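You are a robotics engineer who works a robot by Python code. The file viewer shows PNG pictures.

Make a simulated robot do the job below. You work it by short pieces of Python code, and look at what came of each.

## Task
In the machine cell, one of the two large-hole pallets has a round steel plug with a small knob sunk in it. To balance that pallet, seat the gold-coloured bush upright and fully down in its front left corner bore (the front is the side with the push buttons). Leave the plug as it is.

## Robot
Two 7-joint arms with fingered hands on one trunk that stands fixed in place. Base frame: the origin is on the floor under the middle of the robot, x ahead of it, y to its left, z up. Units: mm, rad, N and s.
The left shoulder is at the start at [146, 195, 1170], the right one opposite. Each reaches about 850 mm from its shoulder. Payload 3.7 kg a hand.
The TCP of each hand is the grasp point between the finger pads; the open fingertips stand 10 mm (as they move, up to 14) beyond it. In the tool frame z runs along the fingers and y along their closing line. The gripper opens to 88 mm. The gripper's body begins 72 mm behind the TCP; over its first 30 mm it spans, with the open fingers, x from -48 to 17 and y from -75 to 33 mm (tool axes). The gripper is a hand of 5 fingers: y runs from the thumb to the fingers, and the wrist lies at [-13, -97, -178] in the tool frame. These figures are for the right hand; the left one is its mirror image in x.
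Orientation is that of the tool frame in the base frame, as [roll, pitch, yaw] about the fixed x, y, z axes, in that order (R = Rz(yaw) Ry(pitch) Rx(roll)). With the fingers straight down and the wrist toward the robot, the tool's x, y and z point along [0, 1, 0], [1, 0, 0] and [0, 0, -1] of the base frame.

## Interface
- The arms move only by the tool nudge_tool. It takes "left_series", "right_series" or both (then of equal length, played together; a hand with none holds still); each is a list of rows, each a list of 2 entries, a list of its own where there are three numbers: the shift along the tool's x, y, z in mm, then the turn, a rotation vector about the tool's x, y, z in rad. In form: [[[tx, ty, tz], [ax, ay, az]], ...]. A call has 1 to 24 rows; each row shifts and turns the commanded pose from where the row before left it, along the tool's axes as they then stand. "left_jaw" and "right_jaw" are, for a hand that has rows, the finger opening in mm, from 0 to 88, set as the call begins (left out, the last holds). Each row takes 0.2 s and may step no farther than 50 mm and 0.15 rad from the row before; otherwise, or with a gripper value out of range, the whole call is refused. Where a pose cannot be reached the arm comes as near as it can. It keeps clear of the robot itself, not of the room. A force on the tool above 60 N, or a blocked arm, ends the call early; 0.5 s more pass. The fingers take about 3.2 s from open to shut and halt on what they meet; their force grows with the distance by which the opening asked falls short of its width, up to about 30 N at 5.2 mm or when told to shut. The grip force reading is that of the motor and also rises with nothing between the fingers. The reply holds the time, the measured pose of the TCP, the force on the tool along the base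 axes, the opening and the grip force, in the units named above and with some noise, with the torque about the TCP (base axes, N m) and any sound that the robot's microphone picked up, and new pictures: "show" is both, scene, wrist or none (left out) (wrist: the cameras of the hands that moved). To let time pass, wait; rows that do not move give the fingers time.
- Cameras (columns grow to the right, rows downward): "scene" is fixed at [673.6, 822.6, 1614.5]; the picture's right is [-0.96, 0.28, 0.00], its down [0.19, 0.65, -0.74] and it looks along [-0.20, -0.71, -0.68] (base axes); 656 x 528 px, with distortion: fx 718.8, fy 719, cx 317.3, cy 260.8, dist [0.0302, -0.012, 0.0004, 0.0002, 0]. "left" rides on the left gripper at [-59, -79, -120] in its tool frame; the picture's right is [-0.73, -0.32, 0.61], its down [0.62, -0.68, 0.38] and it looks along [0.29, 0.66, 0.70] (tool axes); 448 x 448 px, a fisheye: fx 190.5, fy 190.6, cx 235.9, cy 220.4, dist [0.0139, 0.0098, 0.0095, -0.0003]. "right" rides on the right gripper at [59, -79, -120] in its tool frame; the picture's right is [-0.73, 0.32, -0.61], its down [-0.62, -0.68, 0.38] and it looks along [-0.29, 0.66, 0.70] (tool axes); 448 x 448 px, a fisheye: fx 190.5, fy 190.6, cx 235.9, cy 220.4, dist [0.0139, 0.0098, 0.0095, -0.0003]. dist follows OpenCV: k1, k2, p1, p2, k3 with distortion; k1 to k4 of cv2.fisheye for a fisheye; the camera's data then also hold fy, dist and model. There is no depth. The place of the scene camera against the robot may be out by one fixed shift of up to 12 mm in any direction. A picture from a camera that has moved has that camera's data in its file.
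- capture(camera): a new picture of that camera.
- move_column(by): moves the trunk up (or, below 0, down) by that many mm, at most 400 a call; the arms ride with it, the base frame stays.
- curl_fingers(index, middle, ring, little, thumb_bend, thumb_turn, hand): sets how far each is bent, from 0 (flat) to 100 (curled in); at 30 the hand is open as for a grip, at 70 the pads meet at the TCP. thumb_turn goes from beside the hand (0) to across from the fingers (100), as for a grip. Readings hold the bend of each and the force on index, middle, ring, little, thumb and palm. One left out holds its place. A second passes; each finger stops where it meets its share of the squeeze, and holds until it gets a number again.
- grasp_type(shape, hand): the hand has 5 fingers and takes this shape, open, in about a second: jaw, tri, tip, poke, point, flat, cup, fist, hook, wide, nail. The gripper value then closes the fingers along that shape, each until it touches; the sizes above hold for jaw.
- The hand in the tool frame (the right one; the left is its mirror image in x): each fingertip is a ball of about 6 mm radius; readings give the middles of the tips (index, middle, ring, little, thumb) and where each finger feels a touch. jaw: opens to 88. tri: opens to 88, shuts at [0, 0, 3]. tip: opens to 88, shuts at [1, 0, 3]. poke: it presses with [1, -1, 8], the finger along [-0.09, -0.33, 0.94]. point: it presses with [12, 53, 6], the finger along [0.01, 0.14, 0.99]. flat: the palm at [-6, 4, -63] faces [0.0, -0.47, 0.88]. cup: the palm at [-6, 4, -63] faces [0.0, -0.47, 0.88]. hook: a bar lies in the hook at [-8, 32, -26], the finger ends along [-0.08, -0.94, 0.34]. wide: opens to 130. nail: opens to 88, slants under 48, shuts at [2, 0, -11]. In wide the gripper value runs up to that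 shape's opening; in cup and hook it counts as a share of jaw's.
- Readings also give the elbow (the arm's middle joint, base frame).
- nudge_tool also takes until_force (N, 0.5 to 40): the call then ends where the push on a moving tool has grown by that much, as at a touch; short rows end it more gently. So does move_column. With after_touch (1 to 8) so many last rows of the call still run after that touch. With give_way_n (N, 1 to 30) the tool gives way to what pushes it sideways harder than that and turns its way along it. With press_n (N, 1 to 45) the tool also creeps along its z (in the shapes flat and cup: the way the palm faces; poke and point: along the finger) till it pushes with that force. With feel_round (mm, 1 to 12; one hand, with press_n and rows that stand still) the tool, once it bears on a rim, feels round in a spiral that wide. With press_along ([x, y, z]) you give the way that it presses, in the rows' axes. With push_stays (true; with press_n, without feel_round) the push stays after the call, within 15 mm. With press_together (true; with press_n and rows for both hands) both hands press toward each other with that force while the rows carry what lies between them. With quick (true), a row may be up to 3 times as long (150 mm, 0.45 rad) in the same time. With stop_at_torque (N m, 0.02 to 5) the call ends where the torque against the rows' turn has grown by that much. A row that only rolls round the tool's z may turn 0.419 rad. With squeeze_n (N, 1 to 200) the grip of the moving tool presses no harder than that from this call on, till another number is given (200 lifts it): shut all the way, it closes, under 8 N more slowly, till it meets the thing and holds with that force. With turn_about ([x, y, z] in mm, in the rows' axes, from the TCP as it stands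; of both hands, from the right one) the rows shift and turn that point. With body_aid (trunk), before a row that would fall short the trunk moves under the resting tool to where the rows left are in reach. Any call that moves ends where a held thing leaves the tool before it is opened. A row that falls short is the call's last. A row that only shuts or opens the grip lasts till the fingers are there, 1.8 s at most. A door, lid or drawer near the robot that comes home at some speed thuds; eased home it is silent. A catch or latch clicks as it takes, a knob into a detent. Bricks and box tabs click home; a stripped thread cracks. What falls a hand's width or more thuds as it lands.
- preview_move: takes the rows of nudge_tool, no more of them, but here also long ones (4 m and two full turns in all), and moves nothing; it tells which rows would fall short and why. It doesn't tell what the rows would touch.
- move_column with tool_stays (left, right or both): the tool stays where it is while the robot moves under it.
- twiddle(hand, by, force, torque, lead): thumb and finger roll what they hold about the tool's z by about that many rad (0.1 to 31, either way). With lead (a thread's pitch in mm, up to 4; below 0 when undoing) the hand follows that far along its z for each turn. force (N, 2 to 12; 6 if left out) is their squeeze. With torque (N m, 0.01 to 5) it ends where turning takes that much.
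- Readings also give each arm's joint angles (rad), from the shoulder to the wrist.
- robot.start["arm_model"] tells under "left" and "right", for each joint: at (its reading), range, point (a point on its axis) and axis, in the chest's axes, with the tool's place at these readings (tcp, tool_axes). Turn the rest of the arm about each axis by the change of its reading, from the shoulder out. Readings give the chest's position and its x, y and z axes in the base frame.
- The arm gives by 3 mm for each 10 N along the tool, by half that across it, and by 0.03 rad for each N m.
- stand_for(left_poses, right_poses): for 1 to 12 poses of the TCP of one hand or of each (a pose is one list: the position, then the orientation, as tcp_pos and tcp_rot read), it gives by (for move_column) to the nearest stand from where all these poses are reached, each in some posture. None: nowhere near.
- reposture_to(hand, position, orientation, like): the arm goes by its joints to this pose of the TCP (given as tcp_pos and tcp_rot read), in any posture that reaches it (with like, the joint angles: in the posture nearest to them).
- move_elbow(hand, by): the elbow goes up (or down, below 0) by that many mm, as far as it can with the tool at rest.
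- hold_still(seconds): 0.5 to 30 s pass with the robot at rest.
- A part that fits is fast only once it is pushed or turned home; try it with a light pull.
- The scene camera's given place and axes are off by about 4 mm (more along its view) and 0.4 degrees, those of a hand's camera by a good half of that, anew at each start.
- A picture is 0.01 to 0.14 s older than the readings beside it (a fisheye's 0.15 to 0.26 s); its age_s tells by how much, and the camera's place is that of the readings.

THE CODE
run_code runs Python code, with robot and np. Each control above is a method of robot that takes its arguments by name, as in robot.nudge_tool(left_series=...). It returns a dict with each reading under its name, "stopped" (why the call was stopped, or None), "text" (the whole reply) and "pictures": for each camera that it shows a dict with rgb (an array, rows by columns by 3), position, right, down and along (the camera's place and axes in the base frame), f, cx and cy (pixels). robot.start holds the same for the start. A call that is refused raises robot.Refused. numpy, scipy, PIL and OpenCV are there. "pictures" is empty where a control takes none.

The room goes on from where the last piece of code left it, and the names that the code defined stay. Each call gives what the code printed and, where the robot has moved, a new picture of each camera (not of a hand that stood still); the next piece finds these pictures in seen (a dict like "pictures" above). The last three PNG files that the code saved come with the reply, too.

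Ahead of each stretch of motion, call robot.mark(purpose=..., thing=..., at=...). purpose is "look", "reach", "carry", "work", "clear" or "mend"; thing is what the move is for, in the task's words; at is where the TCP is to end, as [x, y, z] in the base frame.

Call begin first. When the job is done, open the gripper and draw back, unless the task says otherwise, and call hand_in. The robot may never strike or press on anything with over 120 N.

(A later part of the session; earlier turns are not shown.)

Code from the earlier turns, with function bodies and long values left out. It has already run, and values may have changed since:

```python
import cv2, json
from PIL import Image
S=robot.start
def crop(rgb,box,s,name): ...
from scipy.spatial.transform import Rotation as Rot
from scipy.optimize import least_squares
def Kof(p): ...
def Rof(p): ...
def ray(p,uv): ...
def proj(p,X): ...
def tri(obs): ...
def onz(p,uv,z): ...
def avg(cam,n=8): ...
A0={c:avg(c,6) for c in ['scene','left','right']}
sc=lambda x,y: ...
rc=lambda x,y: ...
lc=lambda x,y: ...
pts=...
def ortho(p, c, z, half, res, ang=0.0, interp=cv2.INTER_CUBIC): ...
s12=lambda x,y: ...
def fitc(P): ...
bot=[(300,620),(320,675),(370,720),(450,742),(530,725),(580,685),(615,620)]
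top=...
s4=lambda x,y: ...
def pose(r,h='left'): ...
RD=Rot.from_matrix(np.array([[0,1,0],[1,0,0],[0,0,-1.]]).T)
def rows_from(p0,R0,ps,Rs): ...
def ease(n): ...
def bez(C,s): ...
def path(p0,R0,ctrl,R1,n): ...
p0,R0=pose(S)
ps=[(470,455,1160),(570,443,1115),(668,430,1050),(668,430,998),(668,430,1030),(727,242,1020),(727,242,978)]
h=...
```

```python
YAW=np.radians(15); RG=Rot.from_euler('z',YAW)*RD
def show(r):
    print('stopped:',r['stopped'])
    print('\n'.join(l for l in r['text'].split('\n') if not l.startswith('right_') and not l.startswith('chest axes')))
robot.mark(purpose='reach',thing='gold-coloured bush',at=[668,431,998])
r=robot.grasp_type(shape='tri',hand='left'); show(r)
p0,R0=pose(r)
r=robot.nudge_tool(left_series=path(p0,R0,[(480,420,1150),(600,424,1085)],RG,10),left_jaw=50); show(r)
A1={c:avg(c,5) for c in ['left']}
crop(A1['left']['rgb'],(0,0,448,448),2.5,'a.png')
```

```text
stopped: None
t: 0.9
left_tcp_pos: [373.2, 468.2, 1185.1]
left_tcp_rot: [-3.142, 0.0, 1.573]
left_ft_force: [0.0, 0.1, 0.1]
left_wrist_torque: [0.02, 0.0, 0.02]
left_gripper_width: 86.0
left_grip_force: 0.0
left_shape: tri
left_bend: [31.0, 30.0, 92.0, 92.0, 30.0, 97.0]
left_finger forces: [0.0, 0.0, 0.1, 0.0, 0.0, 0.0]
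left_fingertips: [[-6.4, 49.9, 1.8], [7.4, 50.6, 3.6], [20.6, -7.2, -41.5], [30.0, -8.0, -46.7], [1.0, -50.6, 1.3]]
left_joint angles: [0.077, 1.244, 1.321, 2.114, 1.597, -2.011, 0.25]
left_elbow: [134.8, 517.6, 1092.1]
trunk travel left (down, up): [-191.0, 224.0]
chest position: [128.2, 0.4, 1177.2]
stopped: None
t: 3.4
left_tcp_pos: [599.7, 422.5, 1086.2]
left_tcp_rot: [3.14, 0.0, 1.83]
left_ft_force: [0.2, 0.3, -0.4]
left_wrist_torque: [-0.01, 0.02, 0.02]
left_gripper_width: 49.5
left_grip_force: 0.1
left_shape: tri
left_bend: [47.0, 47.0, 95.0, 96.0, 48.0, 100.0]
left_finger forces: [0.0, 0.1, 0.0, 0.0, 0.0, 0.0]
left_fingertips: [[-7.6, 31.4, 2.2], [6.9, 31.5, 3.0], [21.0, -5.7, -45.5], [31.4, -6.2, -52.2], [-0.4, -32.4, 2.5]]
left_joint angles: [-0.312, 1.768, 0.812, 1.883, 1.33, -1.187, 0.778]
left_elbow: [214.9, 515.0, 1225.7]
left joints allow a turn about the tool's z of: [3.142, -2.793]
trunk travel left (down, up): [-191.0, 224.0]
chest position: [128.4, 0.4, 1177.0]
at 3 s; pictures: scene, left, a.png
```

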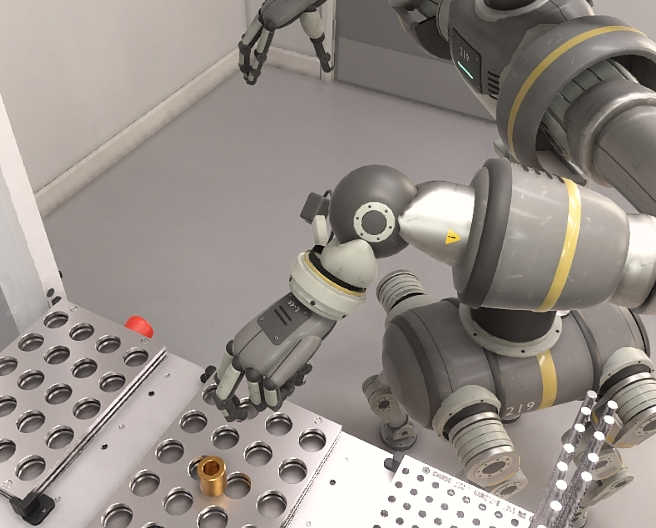

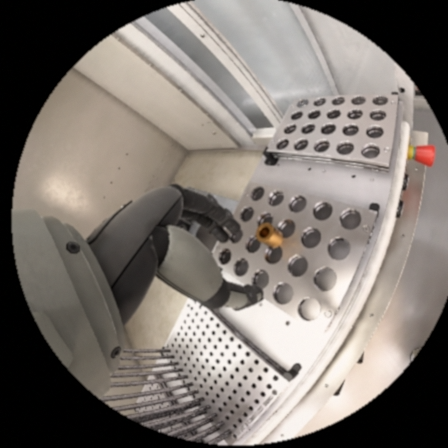

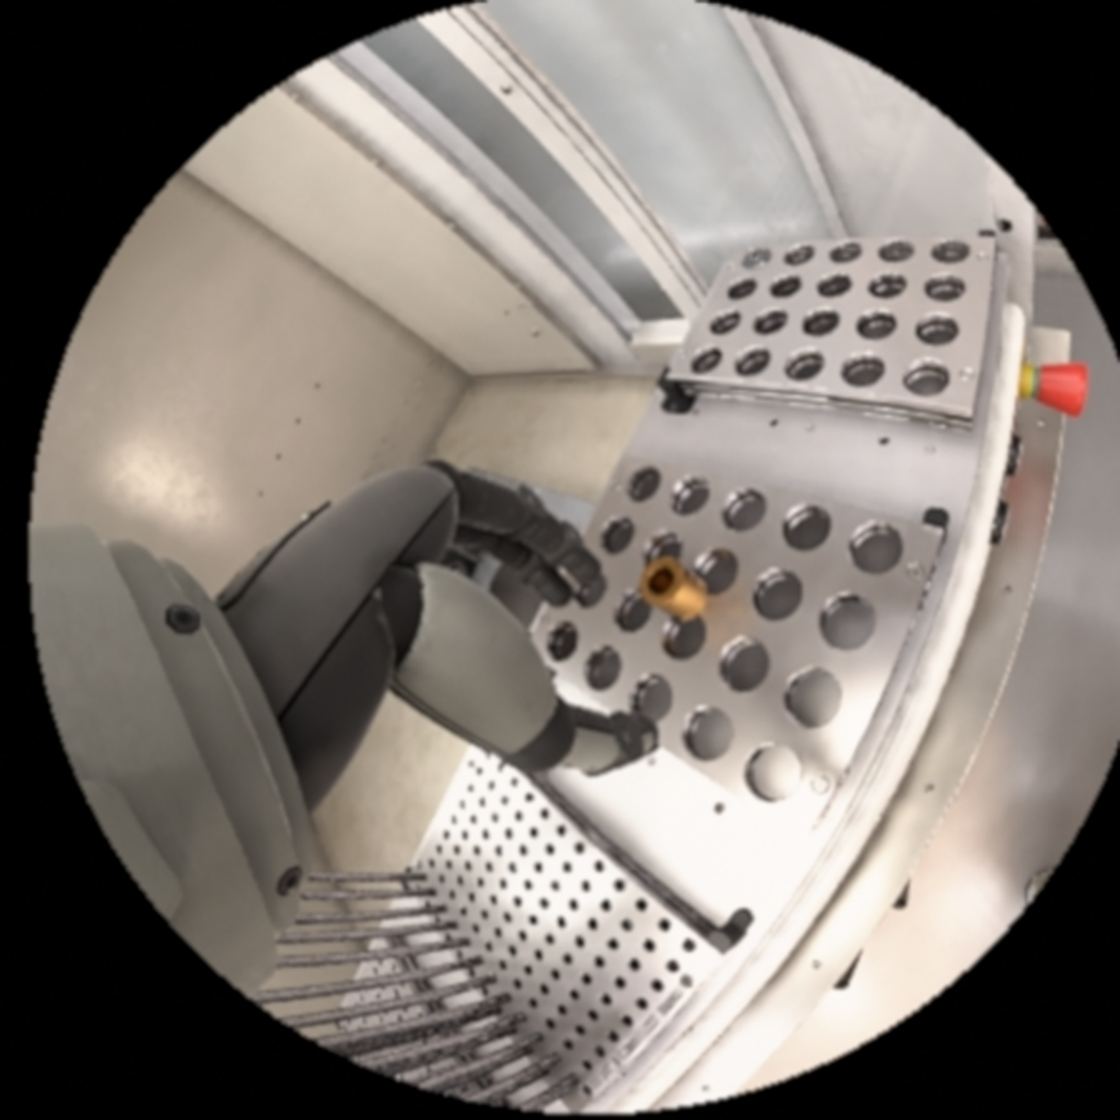

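```python
l25=lambda x,y:np.array([(x+.5)/2.5-.5,(y+.5)/2.5-.5])
for a in [(865,215),(945,262),(838,280)]:
    for b in [(438,748),(426,777),(419,734)]:
        print(a,b,*tri([(A0['scene'],s4(*a)),(A0['left'],l25(*b))]))
AM=S['arm_model']['left']
def fk(q,r):
    pts=[np.array(p,float) for p in AM['point']]+[np.array(AM['tcp'],float)]
    ax=[np.array(a,float)/np.linalg.norm(a) for a in AM['axis']]; T=np.array(AM['tool_axes'],float)
    for i in range(7):
        Q=Rot.from_rotvec(ax[i]*(q[i]-AM['at'][i]))
        for j in range(i+1,8): pts[j]=pts[i]+Q.apply(pts[j]-pts[i])
        for j in range(i+1,7): ax[j]=Q.apply(ax[j])
        T=Q.apply(T)
    C=np.array(r['chest axes']); c=np.array(r['chest position'])
    return np.array(pts)@C+c,np.array(ax)@C,T@C
print(*fk(r['left_joint angles'],r),sep='\n')
r1=r
crop(A1['left']['rgb'],(265,85,405,175),8,'a.png')
Image.fromarray(ortho(A1['left'],(720,350),966.5,220,0.4,np.pi/4)).save('b.png')
```

```text
(865, 215) (438, 748) [ 384.037  564.932 1179.061] [4.861644365569865, 2.9314640716860545]
(865, 215) (426, 777) [ 378.469  568.822 1181.109] [15.255826981049651, 9.244227124108981]
(865, 215) (419, 734) [ 390.096  568.632 1186.342] [2.8925398468219696, 1.7095787514438687]
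(945, 262) (438, 748) [ 380.876  573.525 1176.889] [5.724189940460441, 3.297029000186402]
(945, 262) (426, 777) [ 375.249  577.801 1178.643] [5.167119423670397, 2.982583277607379]
(945, 262) (419, 734) [ 387.134  577.124 1184.469] [7.781916947486882, 4.395429741559712]
(838, 280) (438, 748) [ 390.479  573.013 1171.575] [7.357292185870327, 4.186512317413605]
(838, 280) (426, 777) [ 384.577  577.071 1173.839] [18.36571254695048, 10.510172525810658]
(838, 280) (419, 734) [ 396.769  576.785 1179.39 ] [5.2704420998587365, 2.9391530177174294]
[[ 147.312  125.4   1170.49 ]
 [ 147.312  195.4   1170.49 ]
 [ 159.024  293.325 1186.179]
 [ 215.749  517.506 1227.403]
 [ 315.983  501.209 1243.196]
 [ 502.741  410.119 1264.234]
 [ 534.827  418.525 1220.498]
 [ 600.164  422.856 1086.689]]
[[ 0.    -1.     0.   ]
 [ 0.8    0.    -0.6  ]
 [-0.118 -0.981 -0.157]
 [ 0.176  0.135 -0.975]
 [-0.894  0.437 -0.101]
 [-0.358 -0.832 -0.424]
 [-0.584 -0.155  0.797]]
[[-0.256  0.967  0.   ]
 [ 0.967  0.256  0.003]
 [ 0.003  0.001 -1.   ]]
at 3 s; pictures: a.png, b.png
```

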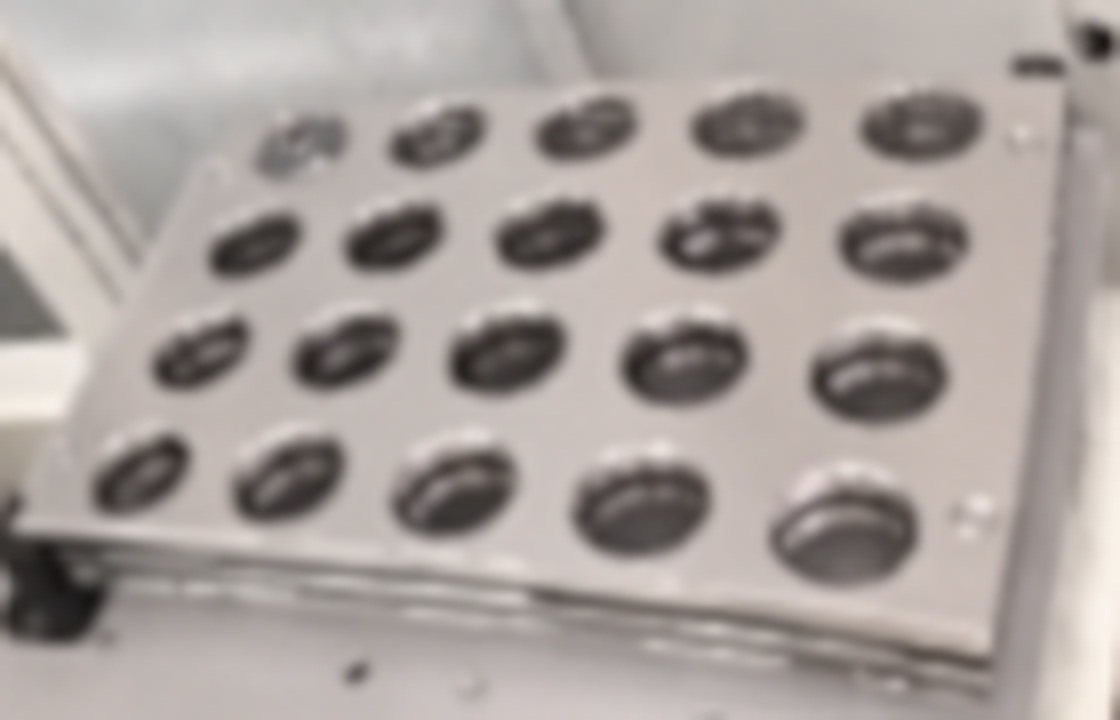

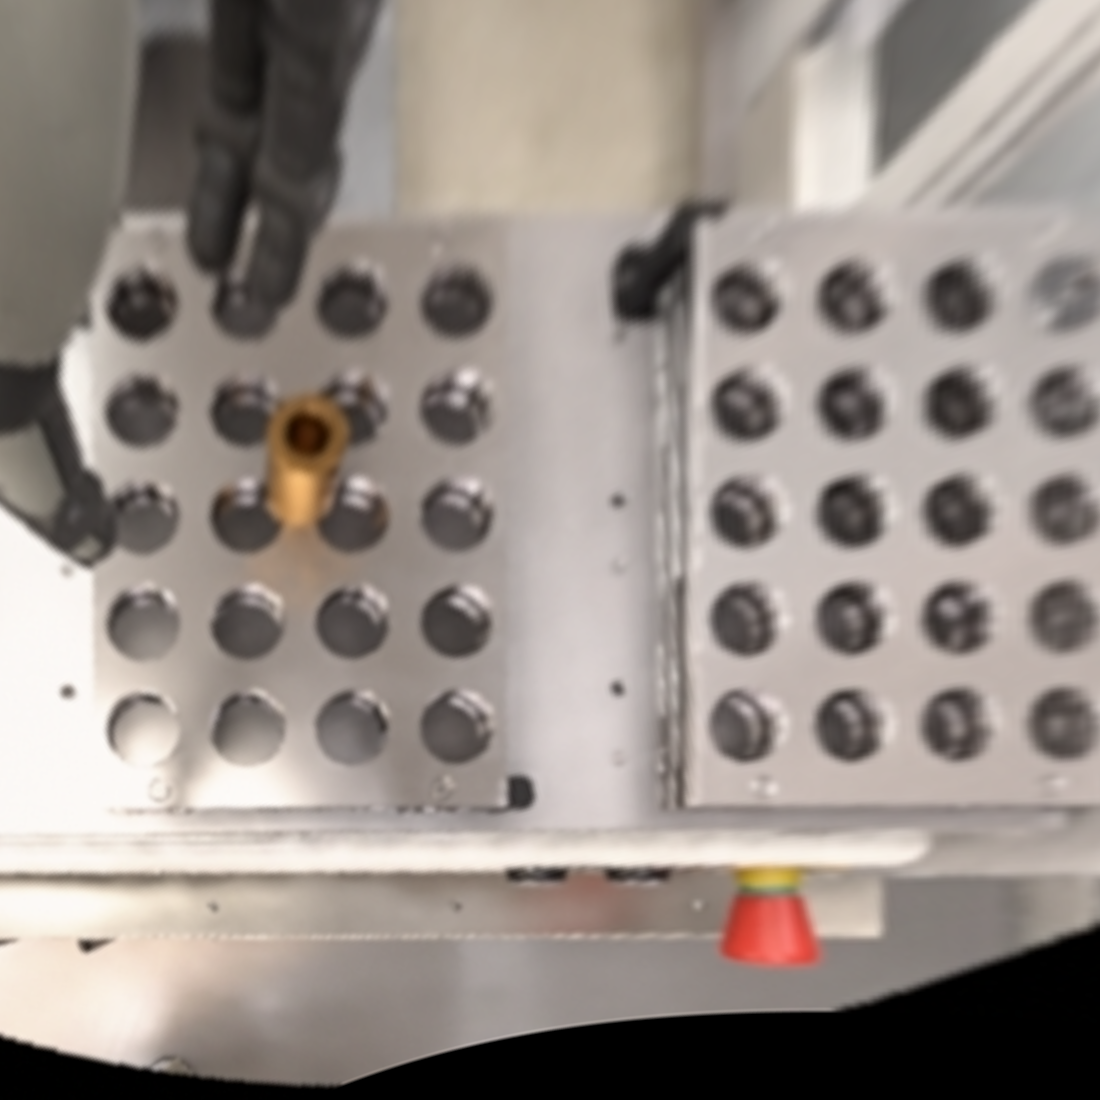

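```python
from scipy.ndimage import map_coordinates, gaussian_filter1d
A1['scene']=avg('scene',4)
def corr(p,e):
    q=dict(p); R=Rof(p); q['position']=p['position']+R@e[:3]; R2=R@Rot.from_rotvec(e[3:6]).as_matrix()
    q['right'],q['down'],q['along']=R2.T; return q
# params: z,pitch,rad, Lx,Ly,La, Rx,Ry,Ra, scene6,left6,right6
x=np.r_[973,41,14.5,560,412,np.pi/4,724,247,np.pi/4,np.zeros(18)]
CI={'scene':9,'left':15,'right':21}
def cam(x,c,p): return corr(p,x[CI[c]:CI[c]+6])
def holes(x):
    out=[]
    for k in range(2):
        ox,oy,a=x[3+3*k:6+3*k]; u=np.array([np.sin(a),-np.cos(a)]); v=np.array([np.cos(a),np.sin(a)])
        for j in range(5):
            for i in range(4): out.append([*(np.array([ox,oy])+x[1]*(i*u+j*v)),x[0]])
    return np.array(out)
def o2uv(p,px,py,c=(720,350),z=966.5,res=.4,n=1100,ang=np.pi/4):
    u=np.array([np.sin(ang),-np.cos(ang)]); v=np.array([np.cos(ang),np.sin(ang)])
    return proj(p,[*(np.array(c)+u*(px-(n-1)/2)*res-v*(py-(n-1)/2)*res),z])[0]
init=[]
for hid,pp in {0:(164,726),3:(471,724),19:(467,313),20:(751,722),23:(1059,720),36:(748,312)}.items(): init.append(('scene',A0['scene'],hid,o2uv(A0['scene'],*pp)))
for hid,pp in {0:(143,728),3:(458,724),16:(142,301),19:(458,299),20:(747,723),23:(1067,722),36:(749,295)}.items(): init.append(('left',A1['left'],hid,o2uv(A1['left'],*pp)))
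for k,hid in {'R_FL':20,'R_FR':23,'R_BL':36,'L_FL':0,'L_FR':3,'L_BR':19}.items():
    init.append(('right',A0['right'],hid,rc(*pts[k][1]))); init.append(('left',A0['left'],hid,lc(*pts[k][2])))
sig=np.r_[6,6,8,[.006]*3,2,2,2.5,[.0035]*3,2,2,2.5,[.0035]*3]
def f0(x):
    H=holes(x); return np.r_[np.concatenate([(proj(cam(x,c,p),H[h])[0]-uv)/.4 for c,p,h,uv in init]),x[9:27]/sig,x[2]-14.5]
x=least_squares(f0,x,x_scale='jac').x; print(x)
def edges(x,c,p,skip=()):
    q=cam(x,c,p); g=p['rgb'].astype(float); gray=g.mean(2); out=[]
    for h,C in enumerate(holes(x)):
        if h in skip or h==39: continue
        a0=np.arctan2(*(q['position']-C)[1::-1])
        for a in a0+np.radians(np.arange(-70,71,14)):
            d=np.array([np.cos(a),np.sin(a),0]); t=np.array([-d[1],d[0],0])
            u0,u1,uc=proj(q,[C+x[2]*d,C+x[2]*d+.1*t,C]); n=(u1-u0)[::-1]*[1,-1]; n/=np.linalg.norm(n)
            if n@(u0-uc)<0: n=-n
            if not(4<u0[0]<g.shape[1]-5 and 4<u0[1]<g.shape[0]-5): continue
            s=np.arange(-2.5,2.51,.1); U=u0+s[:,None]*n
            pr=map_coordinates(gray,[U[:,1],U[:,0]],order=1); dp=gaussian_filter1d(pr,6,order=1,mode='nearest'); i=np.argmax(dp)
            col=g[int(round(U[i,1])),int(round(U[i,0]))]
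            if 10<i<40 and dp[i]>1.2 and col[0]-col[2]<30 and pr[-1]>110: out.append([h,*U[i],*n])
    return np.array(out)
def eres(x,c,p,E):
    q=cam(x,c,p); C=holes(x)[E[:,0].astype(int)]; X=onz(q,E[:,1:3],x[0]); d=X-C; d/=np.linalg.norm(d,axis=1)[:,None]
    return ((E[:,1:3]-proj(q,C+x[2]*d))*E[:,3:5]).sum(1)
views=[('scene',A0['scene'],()),('left',A0['left'],()),('right',A0['right'],()),('left',A1['left'],(17,))]
def solve(x,views):
    for it in range(2):
        Es=[edges(x,*v) for v in views]
        def f(y):
            x=y[:27]; b=dict(zip(['scene','left','right'],y[27:]))
            return np.r_[np.concatenate([(eres(x,v[0],v[1],E)-b[v[0]])/.4 for v,E in zip(views,Es)]),x[9:27]/sig,y[27:]/.3]
        o=least_squares(f,np.r_[x,0,0,0],x_scale='jac',loss='soft_l1'); x=o.x[:27]
    print([(len(E),round(float(np.std(eres(x,v[0],v[1],E))),2)) for v,E in zip(views,Es)]); print(o.x); print(np.sqrt(np.diag(np.linalg.inv(o.jac.T@o.jac))))
    return x
x=solve(x,views)
P_,ax_,_=fk(r1['left_joint angles'],r1)
im=cv2.resize(A1['scene']['rgb'],None,fx=2,fy=2,interpolation=cv2.INTER_CUBIC)
for s in range(-40,220,20):
    X=P_[4]-ax_[4]*s; n=np.cross(ax_[4],X-A1['scene']['position']); n/=np.linalg.norm(n)
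    for rr in (-60,-40,0,40,60):
        u=proj(cam(x,'scene',A1['scene']),X+rr*n)[0]*2+.5; cv2.circle(im,tuple(int(v) for v in u),3,(255,0,0) if s else (0,255,0),-1)
Image.fromarray(im).save('a.png')
crop(A1['left']['rgb'],(210,200,310,320),10,'b.png')
```

```text
[969.217  41.181  14.5   554.362 413.741   0.793 721.897 248.456   0.79    4.685  -2.16   -6.756  -0.001   0.004  -0.      2.011   1.161   2.633
  -0.003  -0.001  -0.001  -0.014  -0.737  -4.787   0.004  -0.002  -0.003]
[(307, 0.15), (399, 0.19), (399, 0.13), (380, 0.27)]
[973.35   40.65   15.685 553.605 415.206   0.791 719.527 251.858   0.789   8.021  -2.866  -2.776  -0.001   0.     -0.001  -0.518   3.274   3.343
   0.003  -0.001  -0.004  -1.571  -3.677  -7.619   0.01   -0.     -0.006  -1.349  -1.014  -1.061]
[2.597 0.102 0.172 2.485 1.587 0.003 2.829 1.987 0.003 1.859 2.722 1.936 0.001 0.002 0.002 1.916 2.228 2.884 0.002 0.001 0.002 2.389 2.707 3.354
 0.002 0.002 0.002 0.205 0.078 0.074]
at 3 s; pictures: a.png, b.png
```

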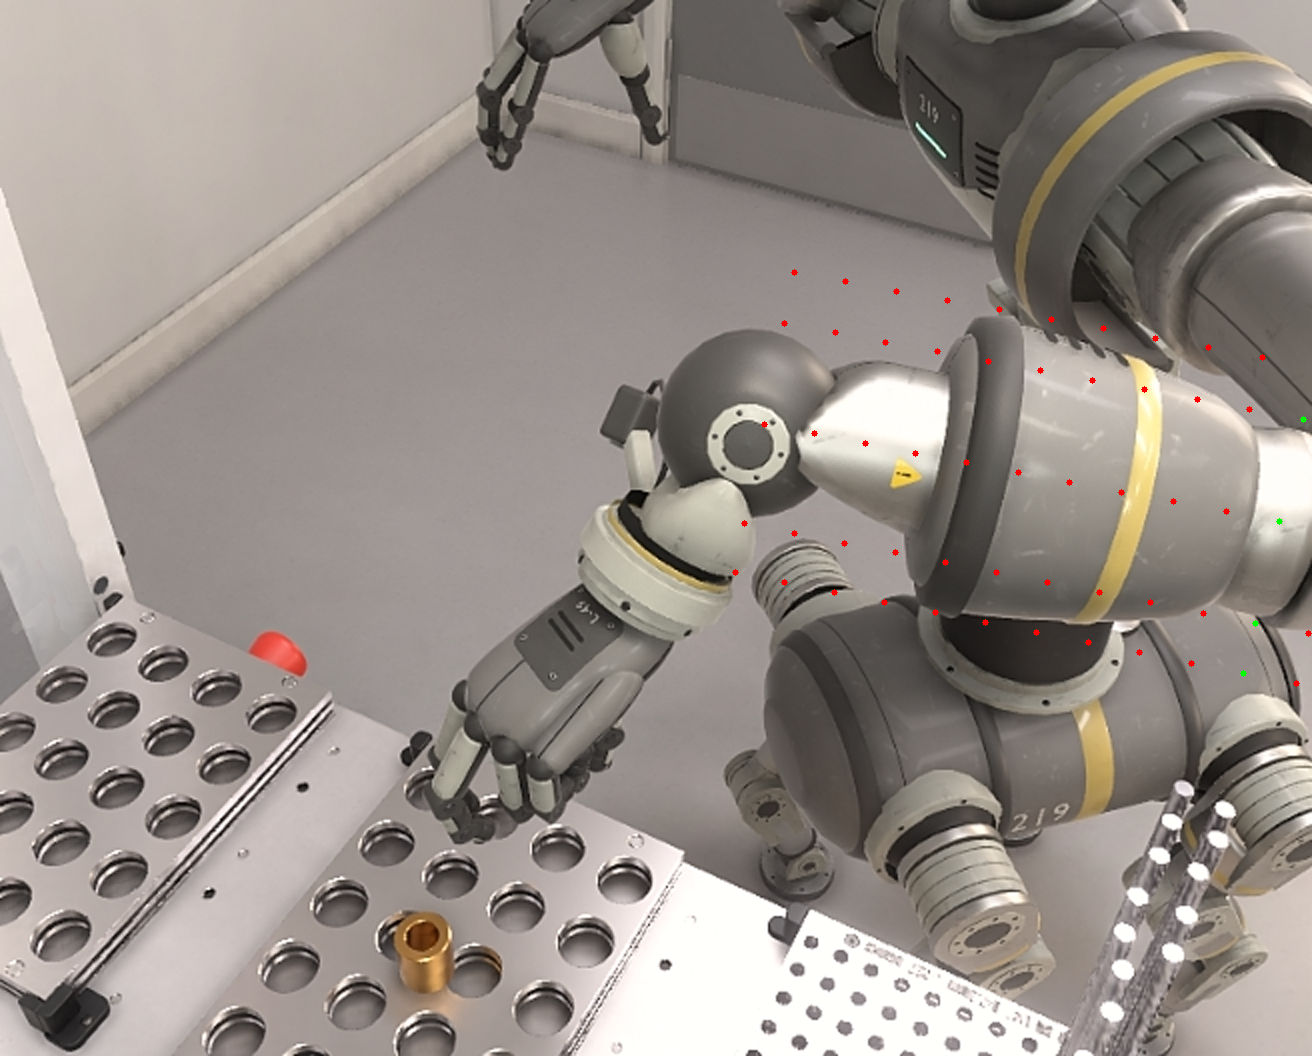

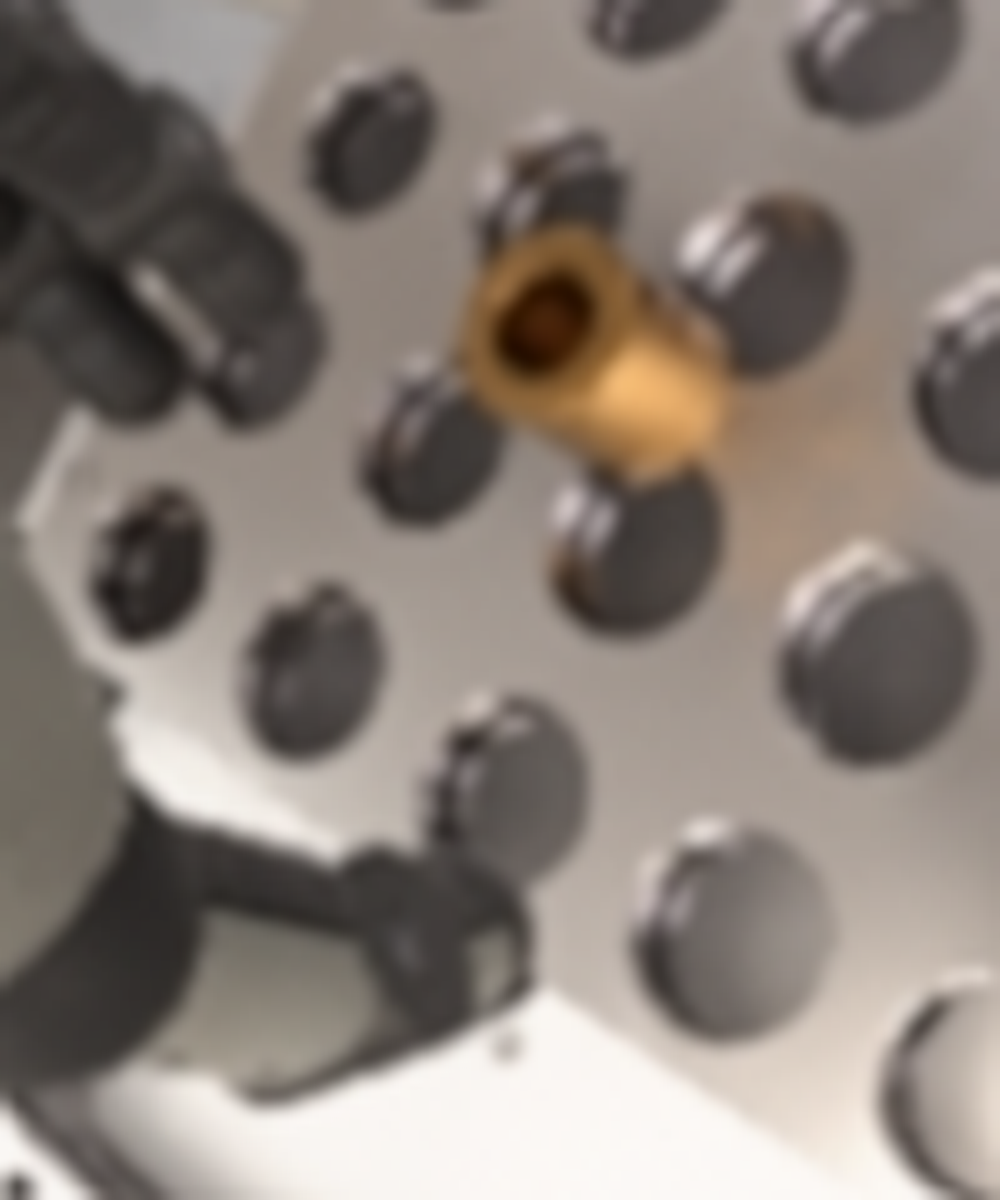

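```python
def tips(r,h='left'):
    p,R=pose(r,h); return p+R.apply(np.array(r[h+'_fingertips']))
def circ(C,rad,n=60,R=None):
    a=np.linspace(0,2*np.pi,n,endpoint=False); d=np.c_[np.cos(a),np.sin(a),0*a]*rad
    return np.array(C)+(d if R is None else R.apply(d))
def ball(q,C,rad=6,n=30):
    d=C-q['position']; d/=np.linalg.norm(d); u=np.cross(d,[0,0,1]); u/=np.linalg.norm(u); v=np.cross(d,u); a=np.linspace(0,2*np.pi,n,endpoint=False)
    return C+rad*(np.cos(a)[:,None]*u+np.sin(a)[:,None]*v)
def over(p,box,s,items,gam=1.):
    im=np.array(Image.fromarray(p['rgb']).crop(box).resize((int((box[2]-box[0])*s),int((box[3]-box[1])*s)),Image.BICUBIC))
    im=(255*(im/255.)**gam).astype(np.uint8)
    for q,X,col in items:
        for u in proj(q,X):
            cv2.circle(im,(int(round((u[0]-box[0]+.5)*s-.5)),int(round((u[1]-box[1]+.5)*s-.5))),1,col,-1)
    return im
def tipit(c,p,T): return [(p,ball(p,t),(255,0,0)) for t in T]+[(cam(x,c,p),ball(p,t),(0,255,0)) for t in T]
Image.fromarray(np.hstack([over(A1['left'],(200,195,280,335),8,tipit('left',A1['left'],tips(r1)),.6),over(A0['left'],(200,195,280,335),8,tipit('left',A0['left'],tips(S)),.6)])).save('a.png')
Image.fromarray(np.vstack([over(A0['scene'],(230,35,350,95),10,tipit('scene',A0['scene'],tips(S,'right')),.7),over(A0['scene'],(465,280,585,345),10,tipit('scene',A0['scene'],tips(S)),.7)])).save('b.png')
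Image.fromarray(np.vstack([over(A1['scene'],(200,360,320,430),10,tipit('scene',A1['scene'],tips(r1)),.7),over(A0['scene'],(530,260,650,310),10,tipit('scene',A0['scene'],tips(S)),.7)])).save('c.png')
```

```text
at 3 s; pictures: a.png, b.png, c.png
```

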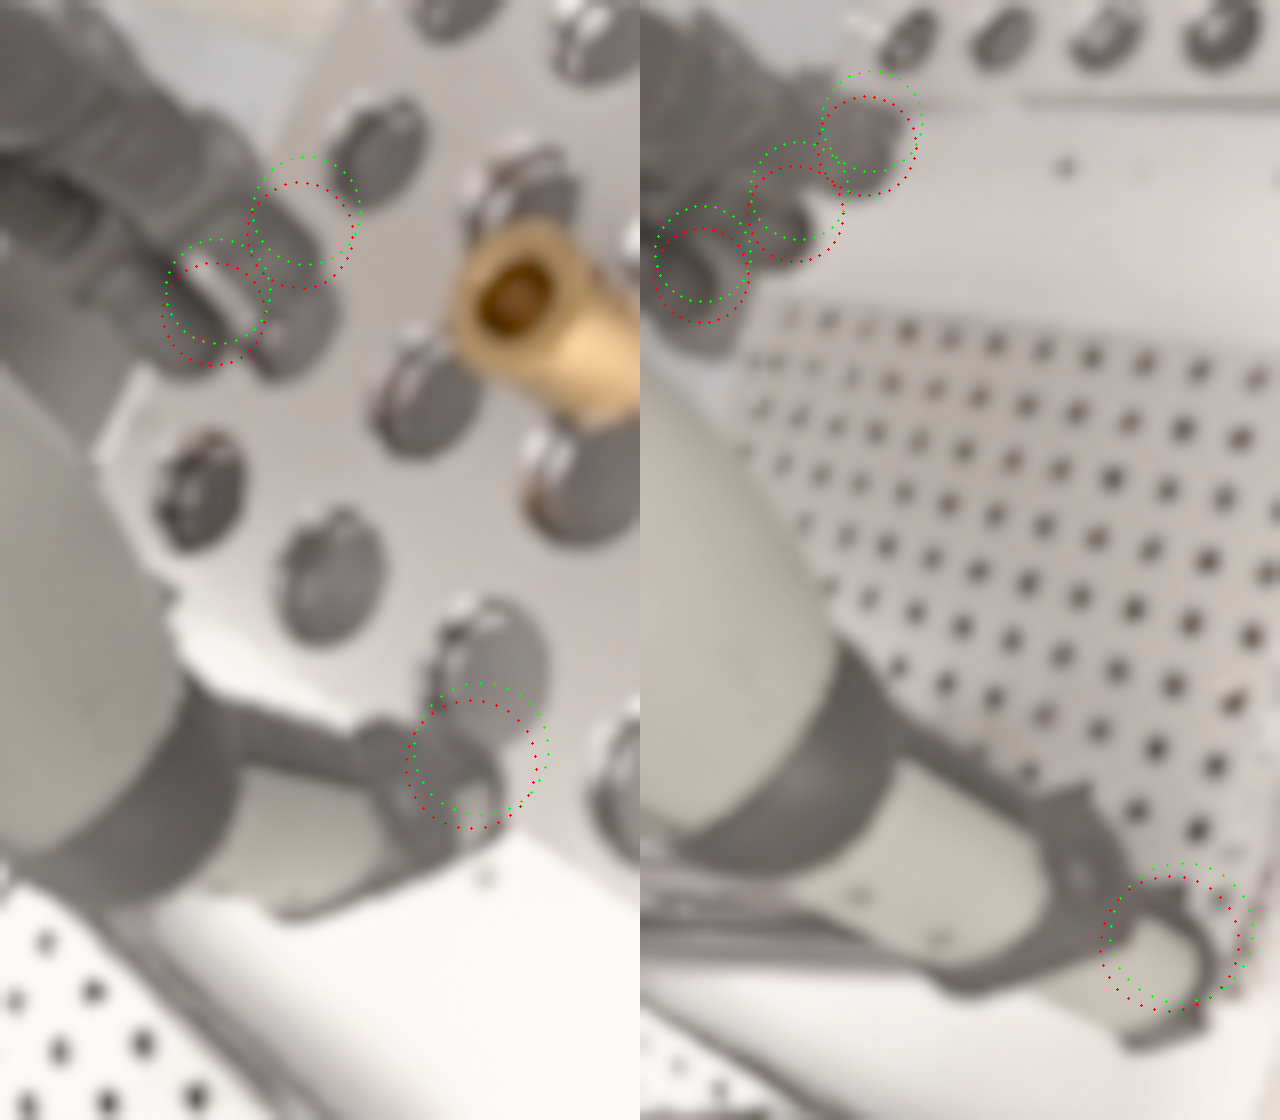

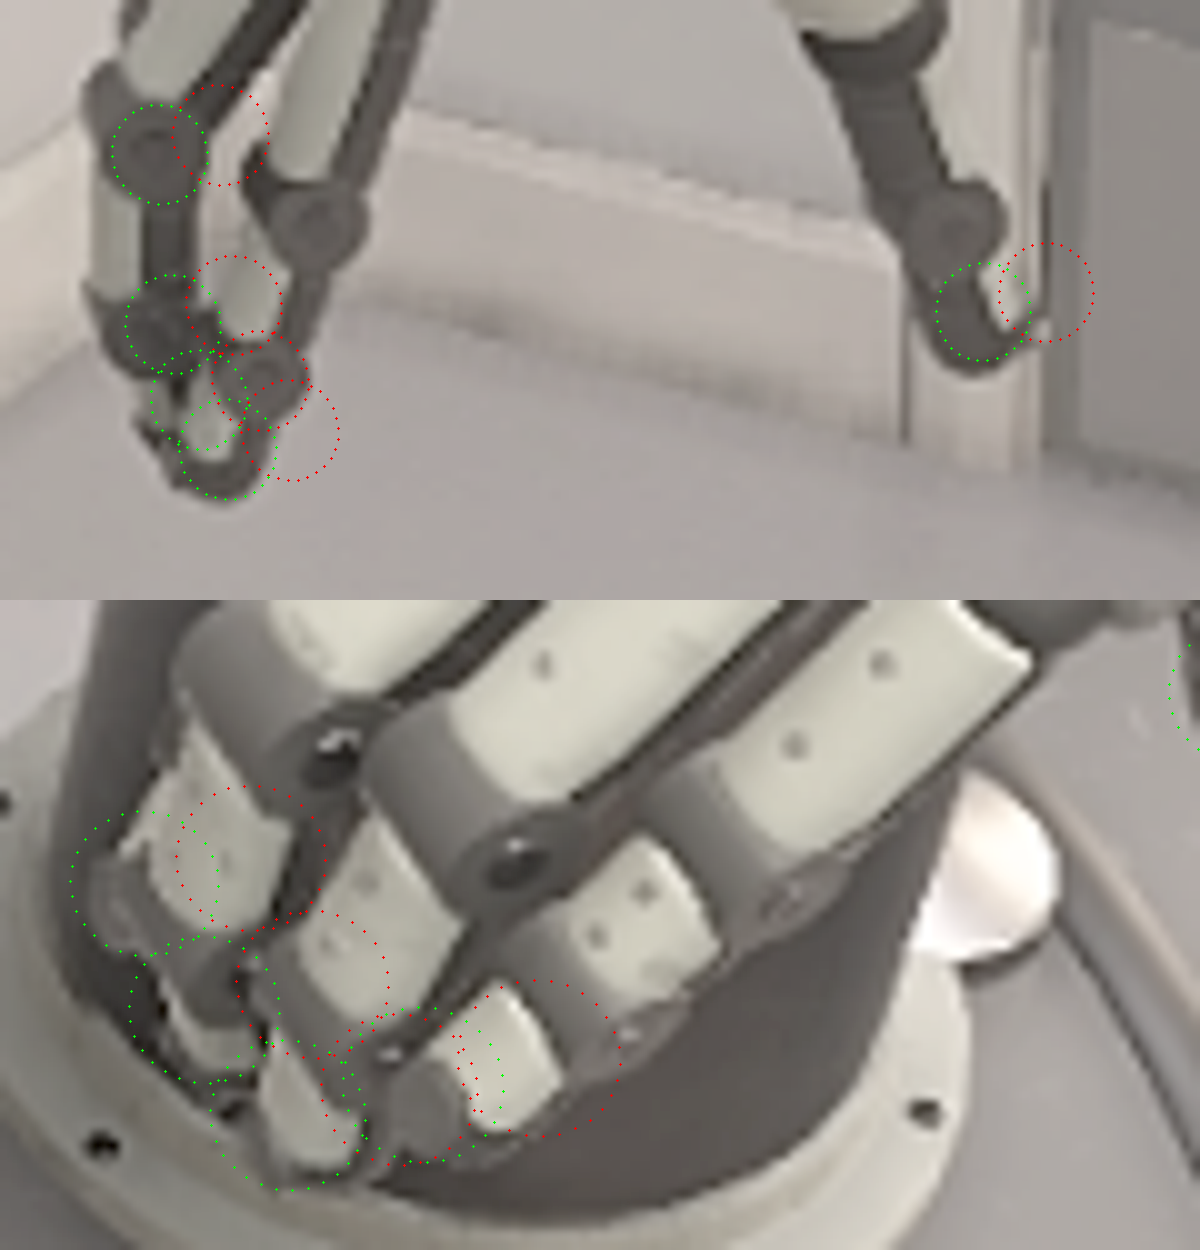

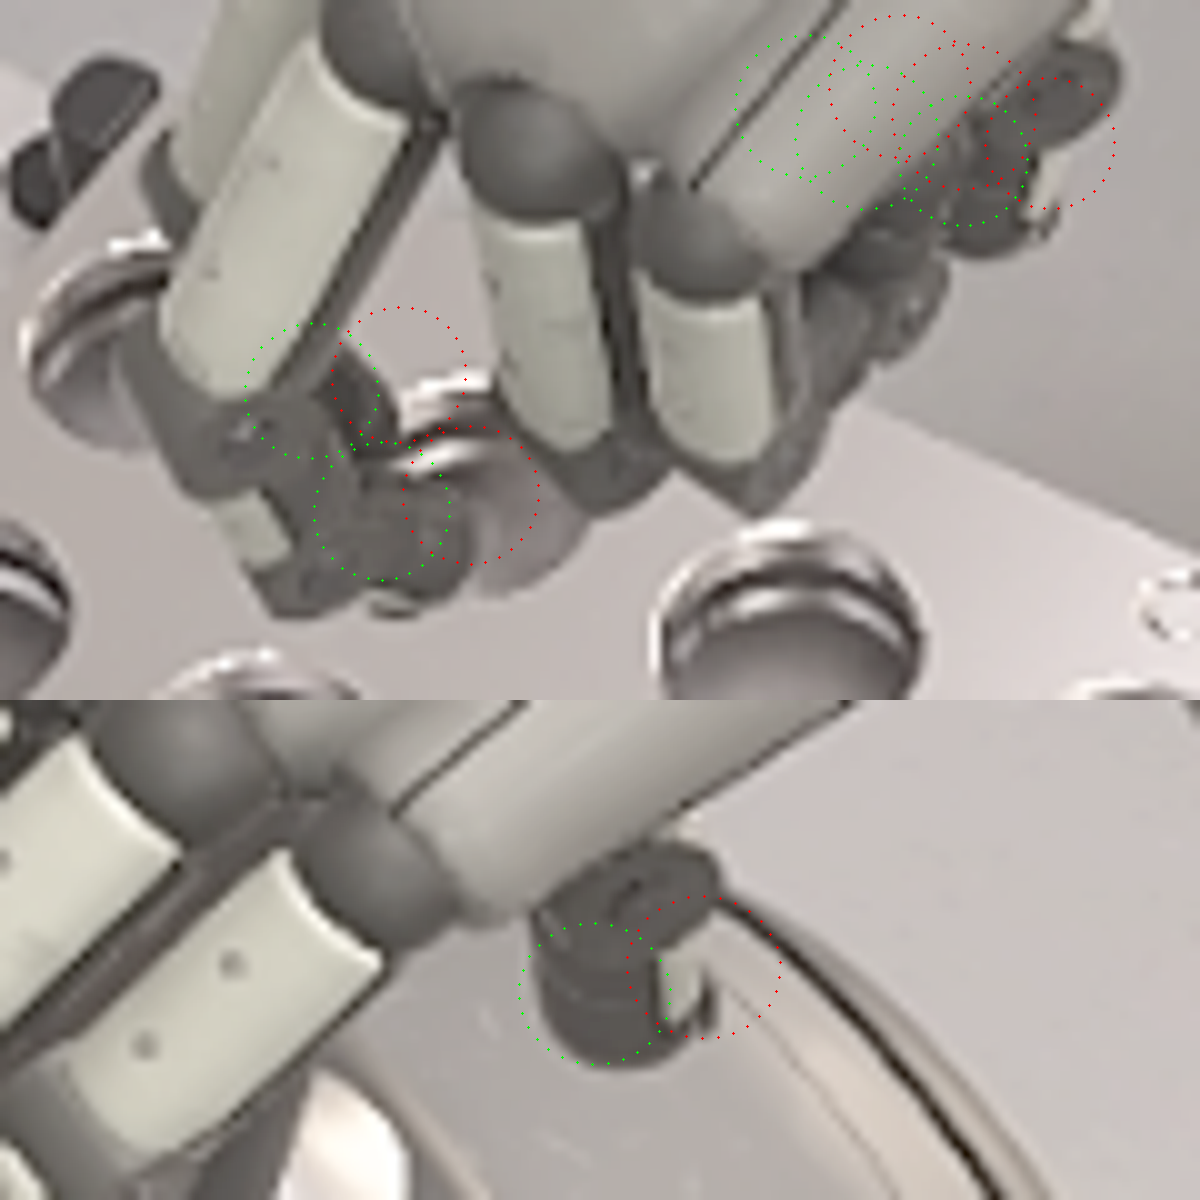

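```python
rr=robot.capture(camera='left'); print(rr['text']); print({k:v for k,v in rr['pictures']['left'].items() if k!='rgb'})
print({k:v for k,v in A1['left'].items() if k!='rgb'})
T=tips(rr) if 'left_fingertips' in rr else tips(r1)
Image.fromarray(over(A1['left'],(150,170,290,330),8,[(A1['left'],ball(A1['left'],t),(255,0,0)) for t in T],.55)).save('a.png')
Image.fromarray(over(A0['right'],(180,170,320,330),8,tipit('right',A0['right'],tips(S,'right')),.55)).save('b.png')
```

```text
taken
{'position': array([ 537.2,  344.9, 1206.1]), 'right': array([-0.125, -0.784, -0.608]), 'down': array([-0.817,  0.429, -0.386]), 'along': array([ 0.563,  0.449, -0.694]), 'f': 190.5, 'cx': 235.9, 'cy': 220.4, 'fy': 190.6, 'dist': array([ 0.014,  0.01 ,  0.009, -0.   ]), 'model': 'fisheye', 'age_s': 0.21}
{'position': array([ 537.2,  344.9, 1206.1]), 'right': array([-0.125, -0.784, -0.608]), 'down': array([-0.817,  0.429, -0.386]), 'along': array([ 0.563,  0.449, -0.694]), 'f': 190.5, 'cx': 235.9, 'cy': 220.4, 'fy': 190.6, 'dist': array([ 0.014,  0.01 ,  0.009, -0.   ]), 'model': 'fisheye', 'age_s': 0.21}
at 3 s; pictures: a.png, b.png
```

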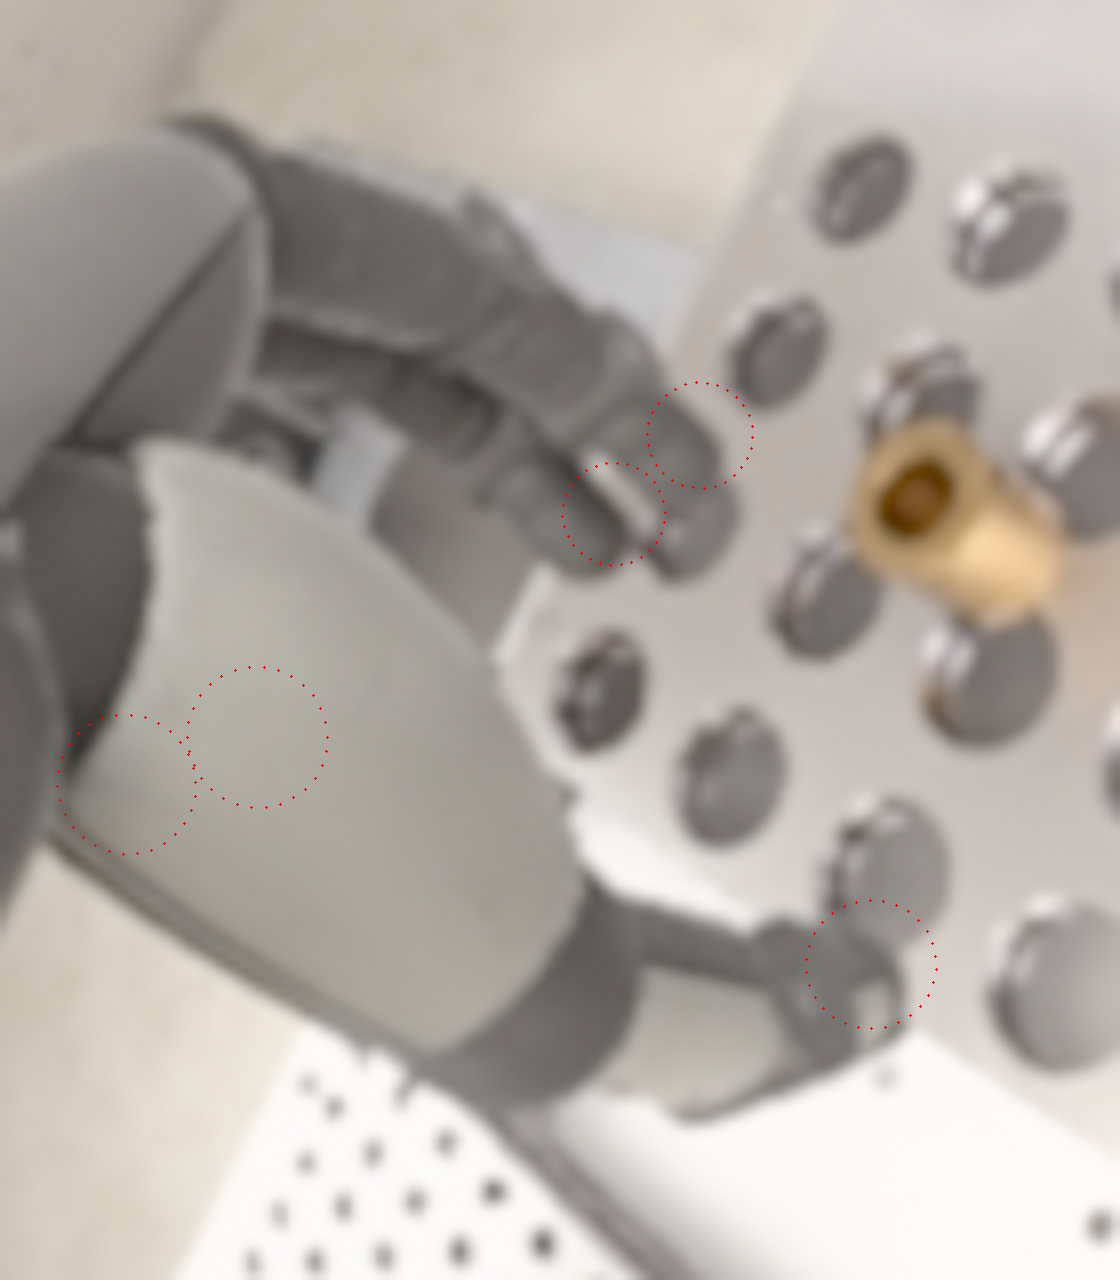

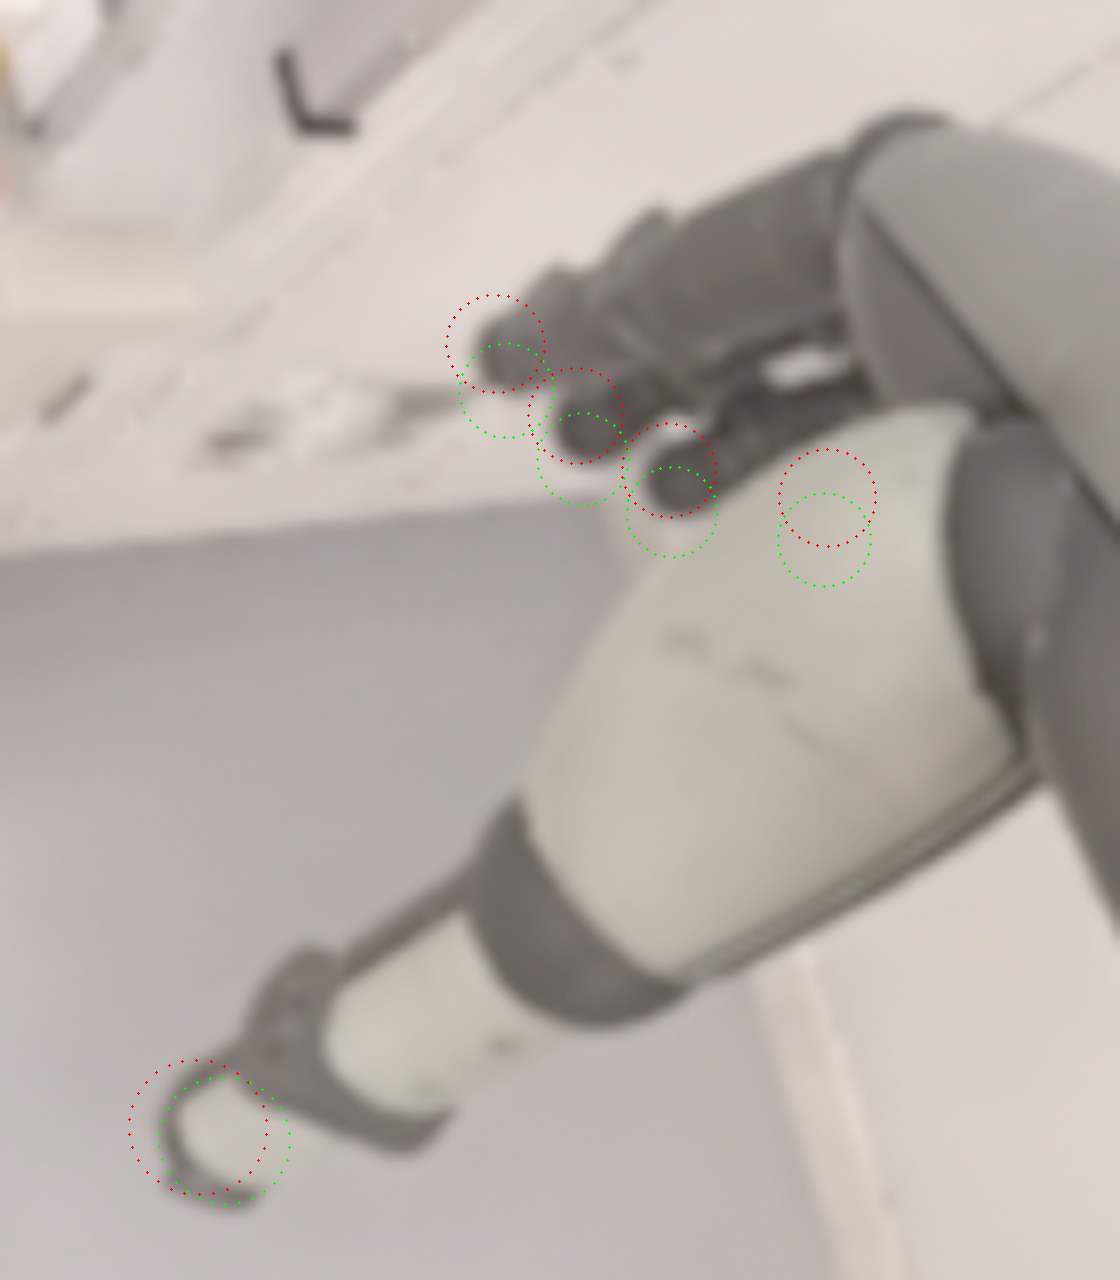

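```python
def cu(box,s): return lambda a,b:np.array([(a+.5)/s-.5+box[0],(b+.5)/s-.5+box[1]])
c1=cu((150,170),8); c2=cu((180,170),8); c3=cu((200,195),8)
TL0,TR0,TL1=tips(S),tips(S,'right'),tips(r1)
anch=[('left',A1['left'],TL1[0],c1(686,447),1.5),('left',A1['left'],TL1[1],c1(594,535),1.5),('left',A1['left'],TL1[4],c1(858,990),2),
('left',A0['left'],TL0[0],c3(217,158),1.5),('left',A0['left'],TL0[1],c3(140,230),1.5),('left',A0['left'],TL0[4],c3(522,970),2),
('right',A0['right'],TR0[0],c2(508,353),1.5),('right',A0['right'],TR0[1],c2(585,425),1.5),('right',A0['right'],TR0[2],c2(678,482),1.5),('right',A0['right'],TR0[4],c2(218,1135),2),
('scene',A0['scene'],TR0[4],cu((230,35),10)(985,327),1.2),('scene',A0['scene'],TR0[0],cu((230,35),10)(222,457),1.2),
('scene',A0['scene'],TL0[2],cu((465,280),10)(305,525),1.5),('scene',A0['scene'],TL0[4],cu((530,260),10)(615,303),1.5),
('scene',A1['scene'],TL1[4],cu((200,360),10)(985,197),1.5),('scene',A1['scene'],TL1[1],cu((200,360),10)(415,550),2)]
def solve(x,views,sb=.15):
    for it in range(2):
        Es=[edges(x,*v[:3]) for v in views]
        def f(y):
            x=y[:27]; b=dict(zip(['scene','left','right'],y[27:]))
            return np.r_[np.concatenate([(eres(x,v[0],v[1],E)-b[v[0]])/v[3] for v,E in zip(views,Es)]),x[9:27]/sig,(y[27:]+.25)/sb,
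                         np.concatenate([(proj(cam(x,c,p),X)[0]-uv)/s for c,p,X,uv,s in anch])]
        o=least_squares(f,np.r_[x,0,0,0],x_scale='jac',loss='soft_l1',f_scale=3); x=o.x[:27]
    print([(len(E),round(float(np.mean(eres(x,v[0],v[1],E))),2),round(float(np.std(eres(x,v[0],v[1],E))),2)) for v,E in zip(views,Es)]); print(o.x); print(np.sqrt(np.diag(np.linalg.inv(o.jac.T@o.jac))))
    return x
views=[('scene',A0['scene'],(),.6),('left',A0['left'],(),1.5),('right',A0['right'],(),1.5),('left',A1['left'],(17,),.7)]
x=solve(x,views)
qs=cam(x,'scene',A0['scene']); ql=cam(x,'left',A1['left'])
c10=cu((210,200),10)
print('top',tri([(qs,s12(437,397)),(ql,c10(547,322))]))
print('bot',fitc(onz(qs,[s12(*p) for p in bot],x[0])))
for dz in (29,31,33): print(dz,fitc(onz(qs,[s12(*p) for p in top],x[0]+dz)),onz(ql,c10(547,322),x[0]+dz))
```

```text
[(310, -0.3, 0.16), (412, -0.3, 0.33), (407, -0.3, 0.21), (388, -0.46, 0.28)]
[972.476  40.883  14.813 554.787 412.194   0.79  721.245 247.8     0.788   5.132  -5.731  -3.485  -0.003   0.002  -0.      1.406  -0.758   2.134
  -0.001   0.      0.     -1.163  -0.338  -4.162   0.009   0.     -0.001  -0.3    -0.422  -0.289]
[0.881 0.094 0.145 0.464 0.505 0.002 0.744 0.627 0.002 1.557 1.33  1.52  0.002 0.002 0.001 0.57  0.526 0.675 0.001 0.001 0.001 0.83  0.899 1.391
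 0.003 0.002 0.002 0.133 0.108 0.127]
top (array([ 662.226,  433.606, 1002.069]), [0.1408804616839107, 0.10284895467123373])
bot (array([662.879, 433.832,  13.174]), np.float64(0.19274471026740483))
29 (array([661.939, 433.513,  13.804]), np.float64(0.11072191804378306)) [[ 662.726  433.82  1001.476]]
31 (array([661.959, 434.77 ,  13.76 ]), np.float64(0.11036452119501512)) [[ 661.503  432.938 1003.476]]
33 (array([661.98 , 436.026,  13.715]), np.float64(0.11000712434628265)) [[ 660.28   432.055 1005.476]]
at 3 s; pictures: none, as the robot has not moved
```

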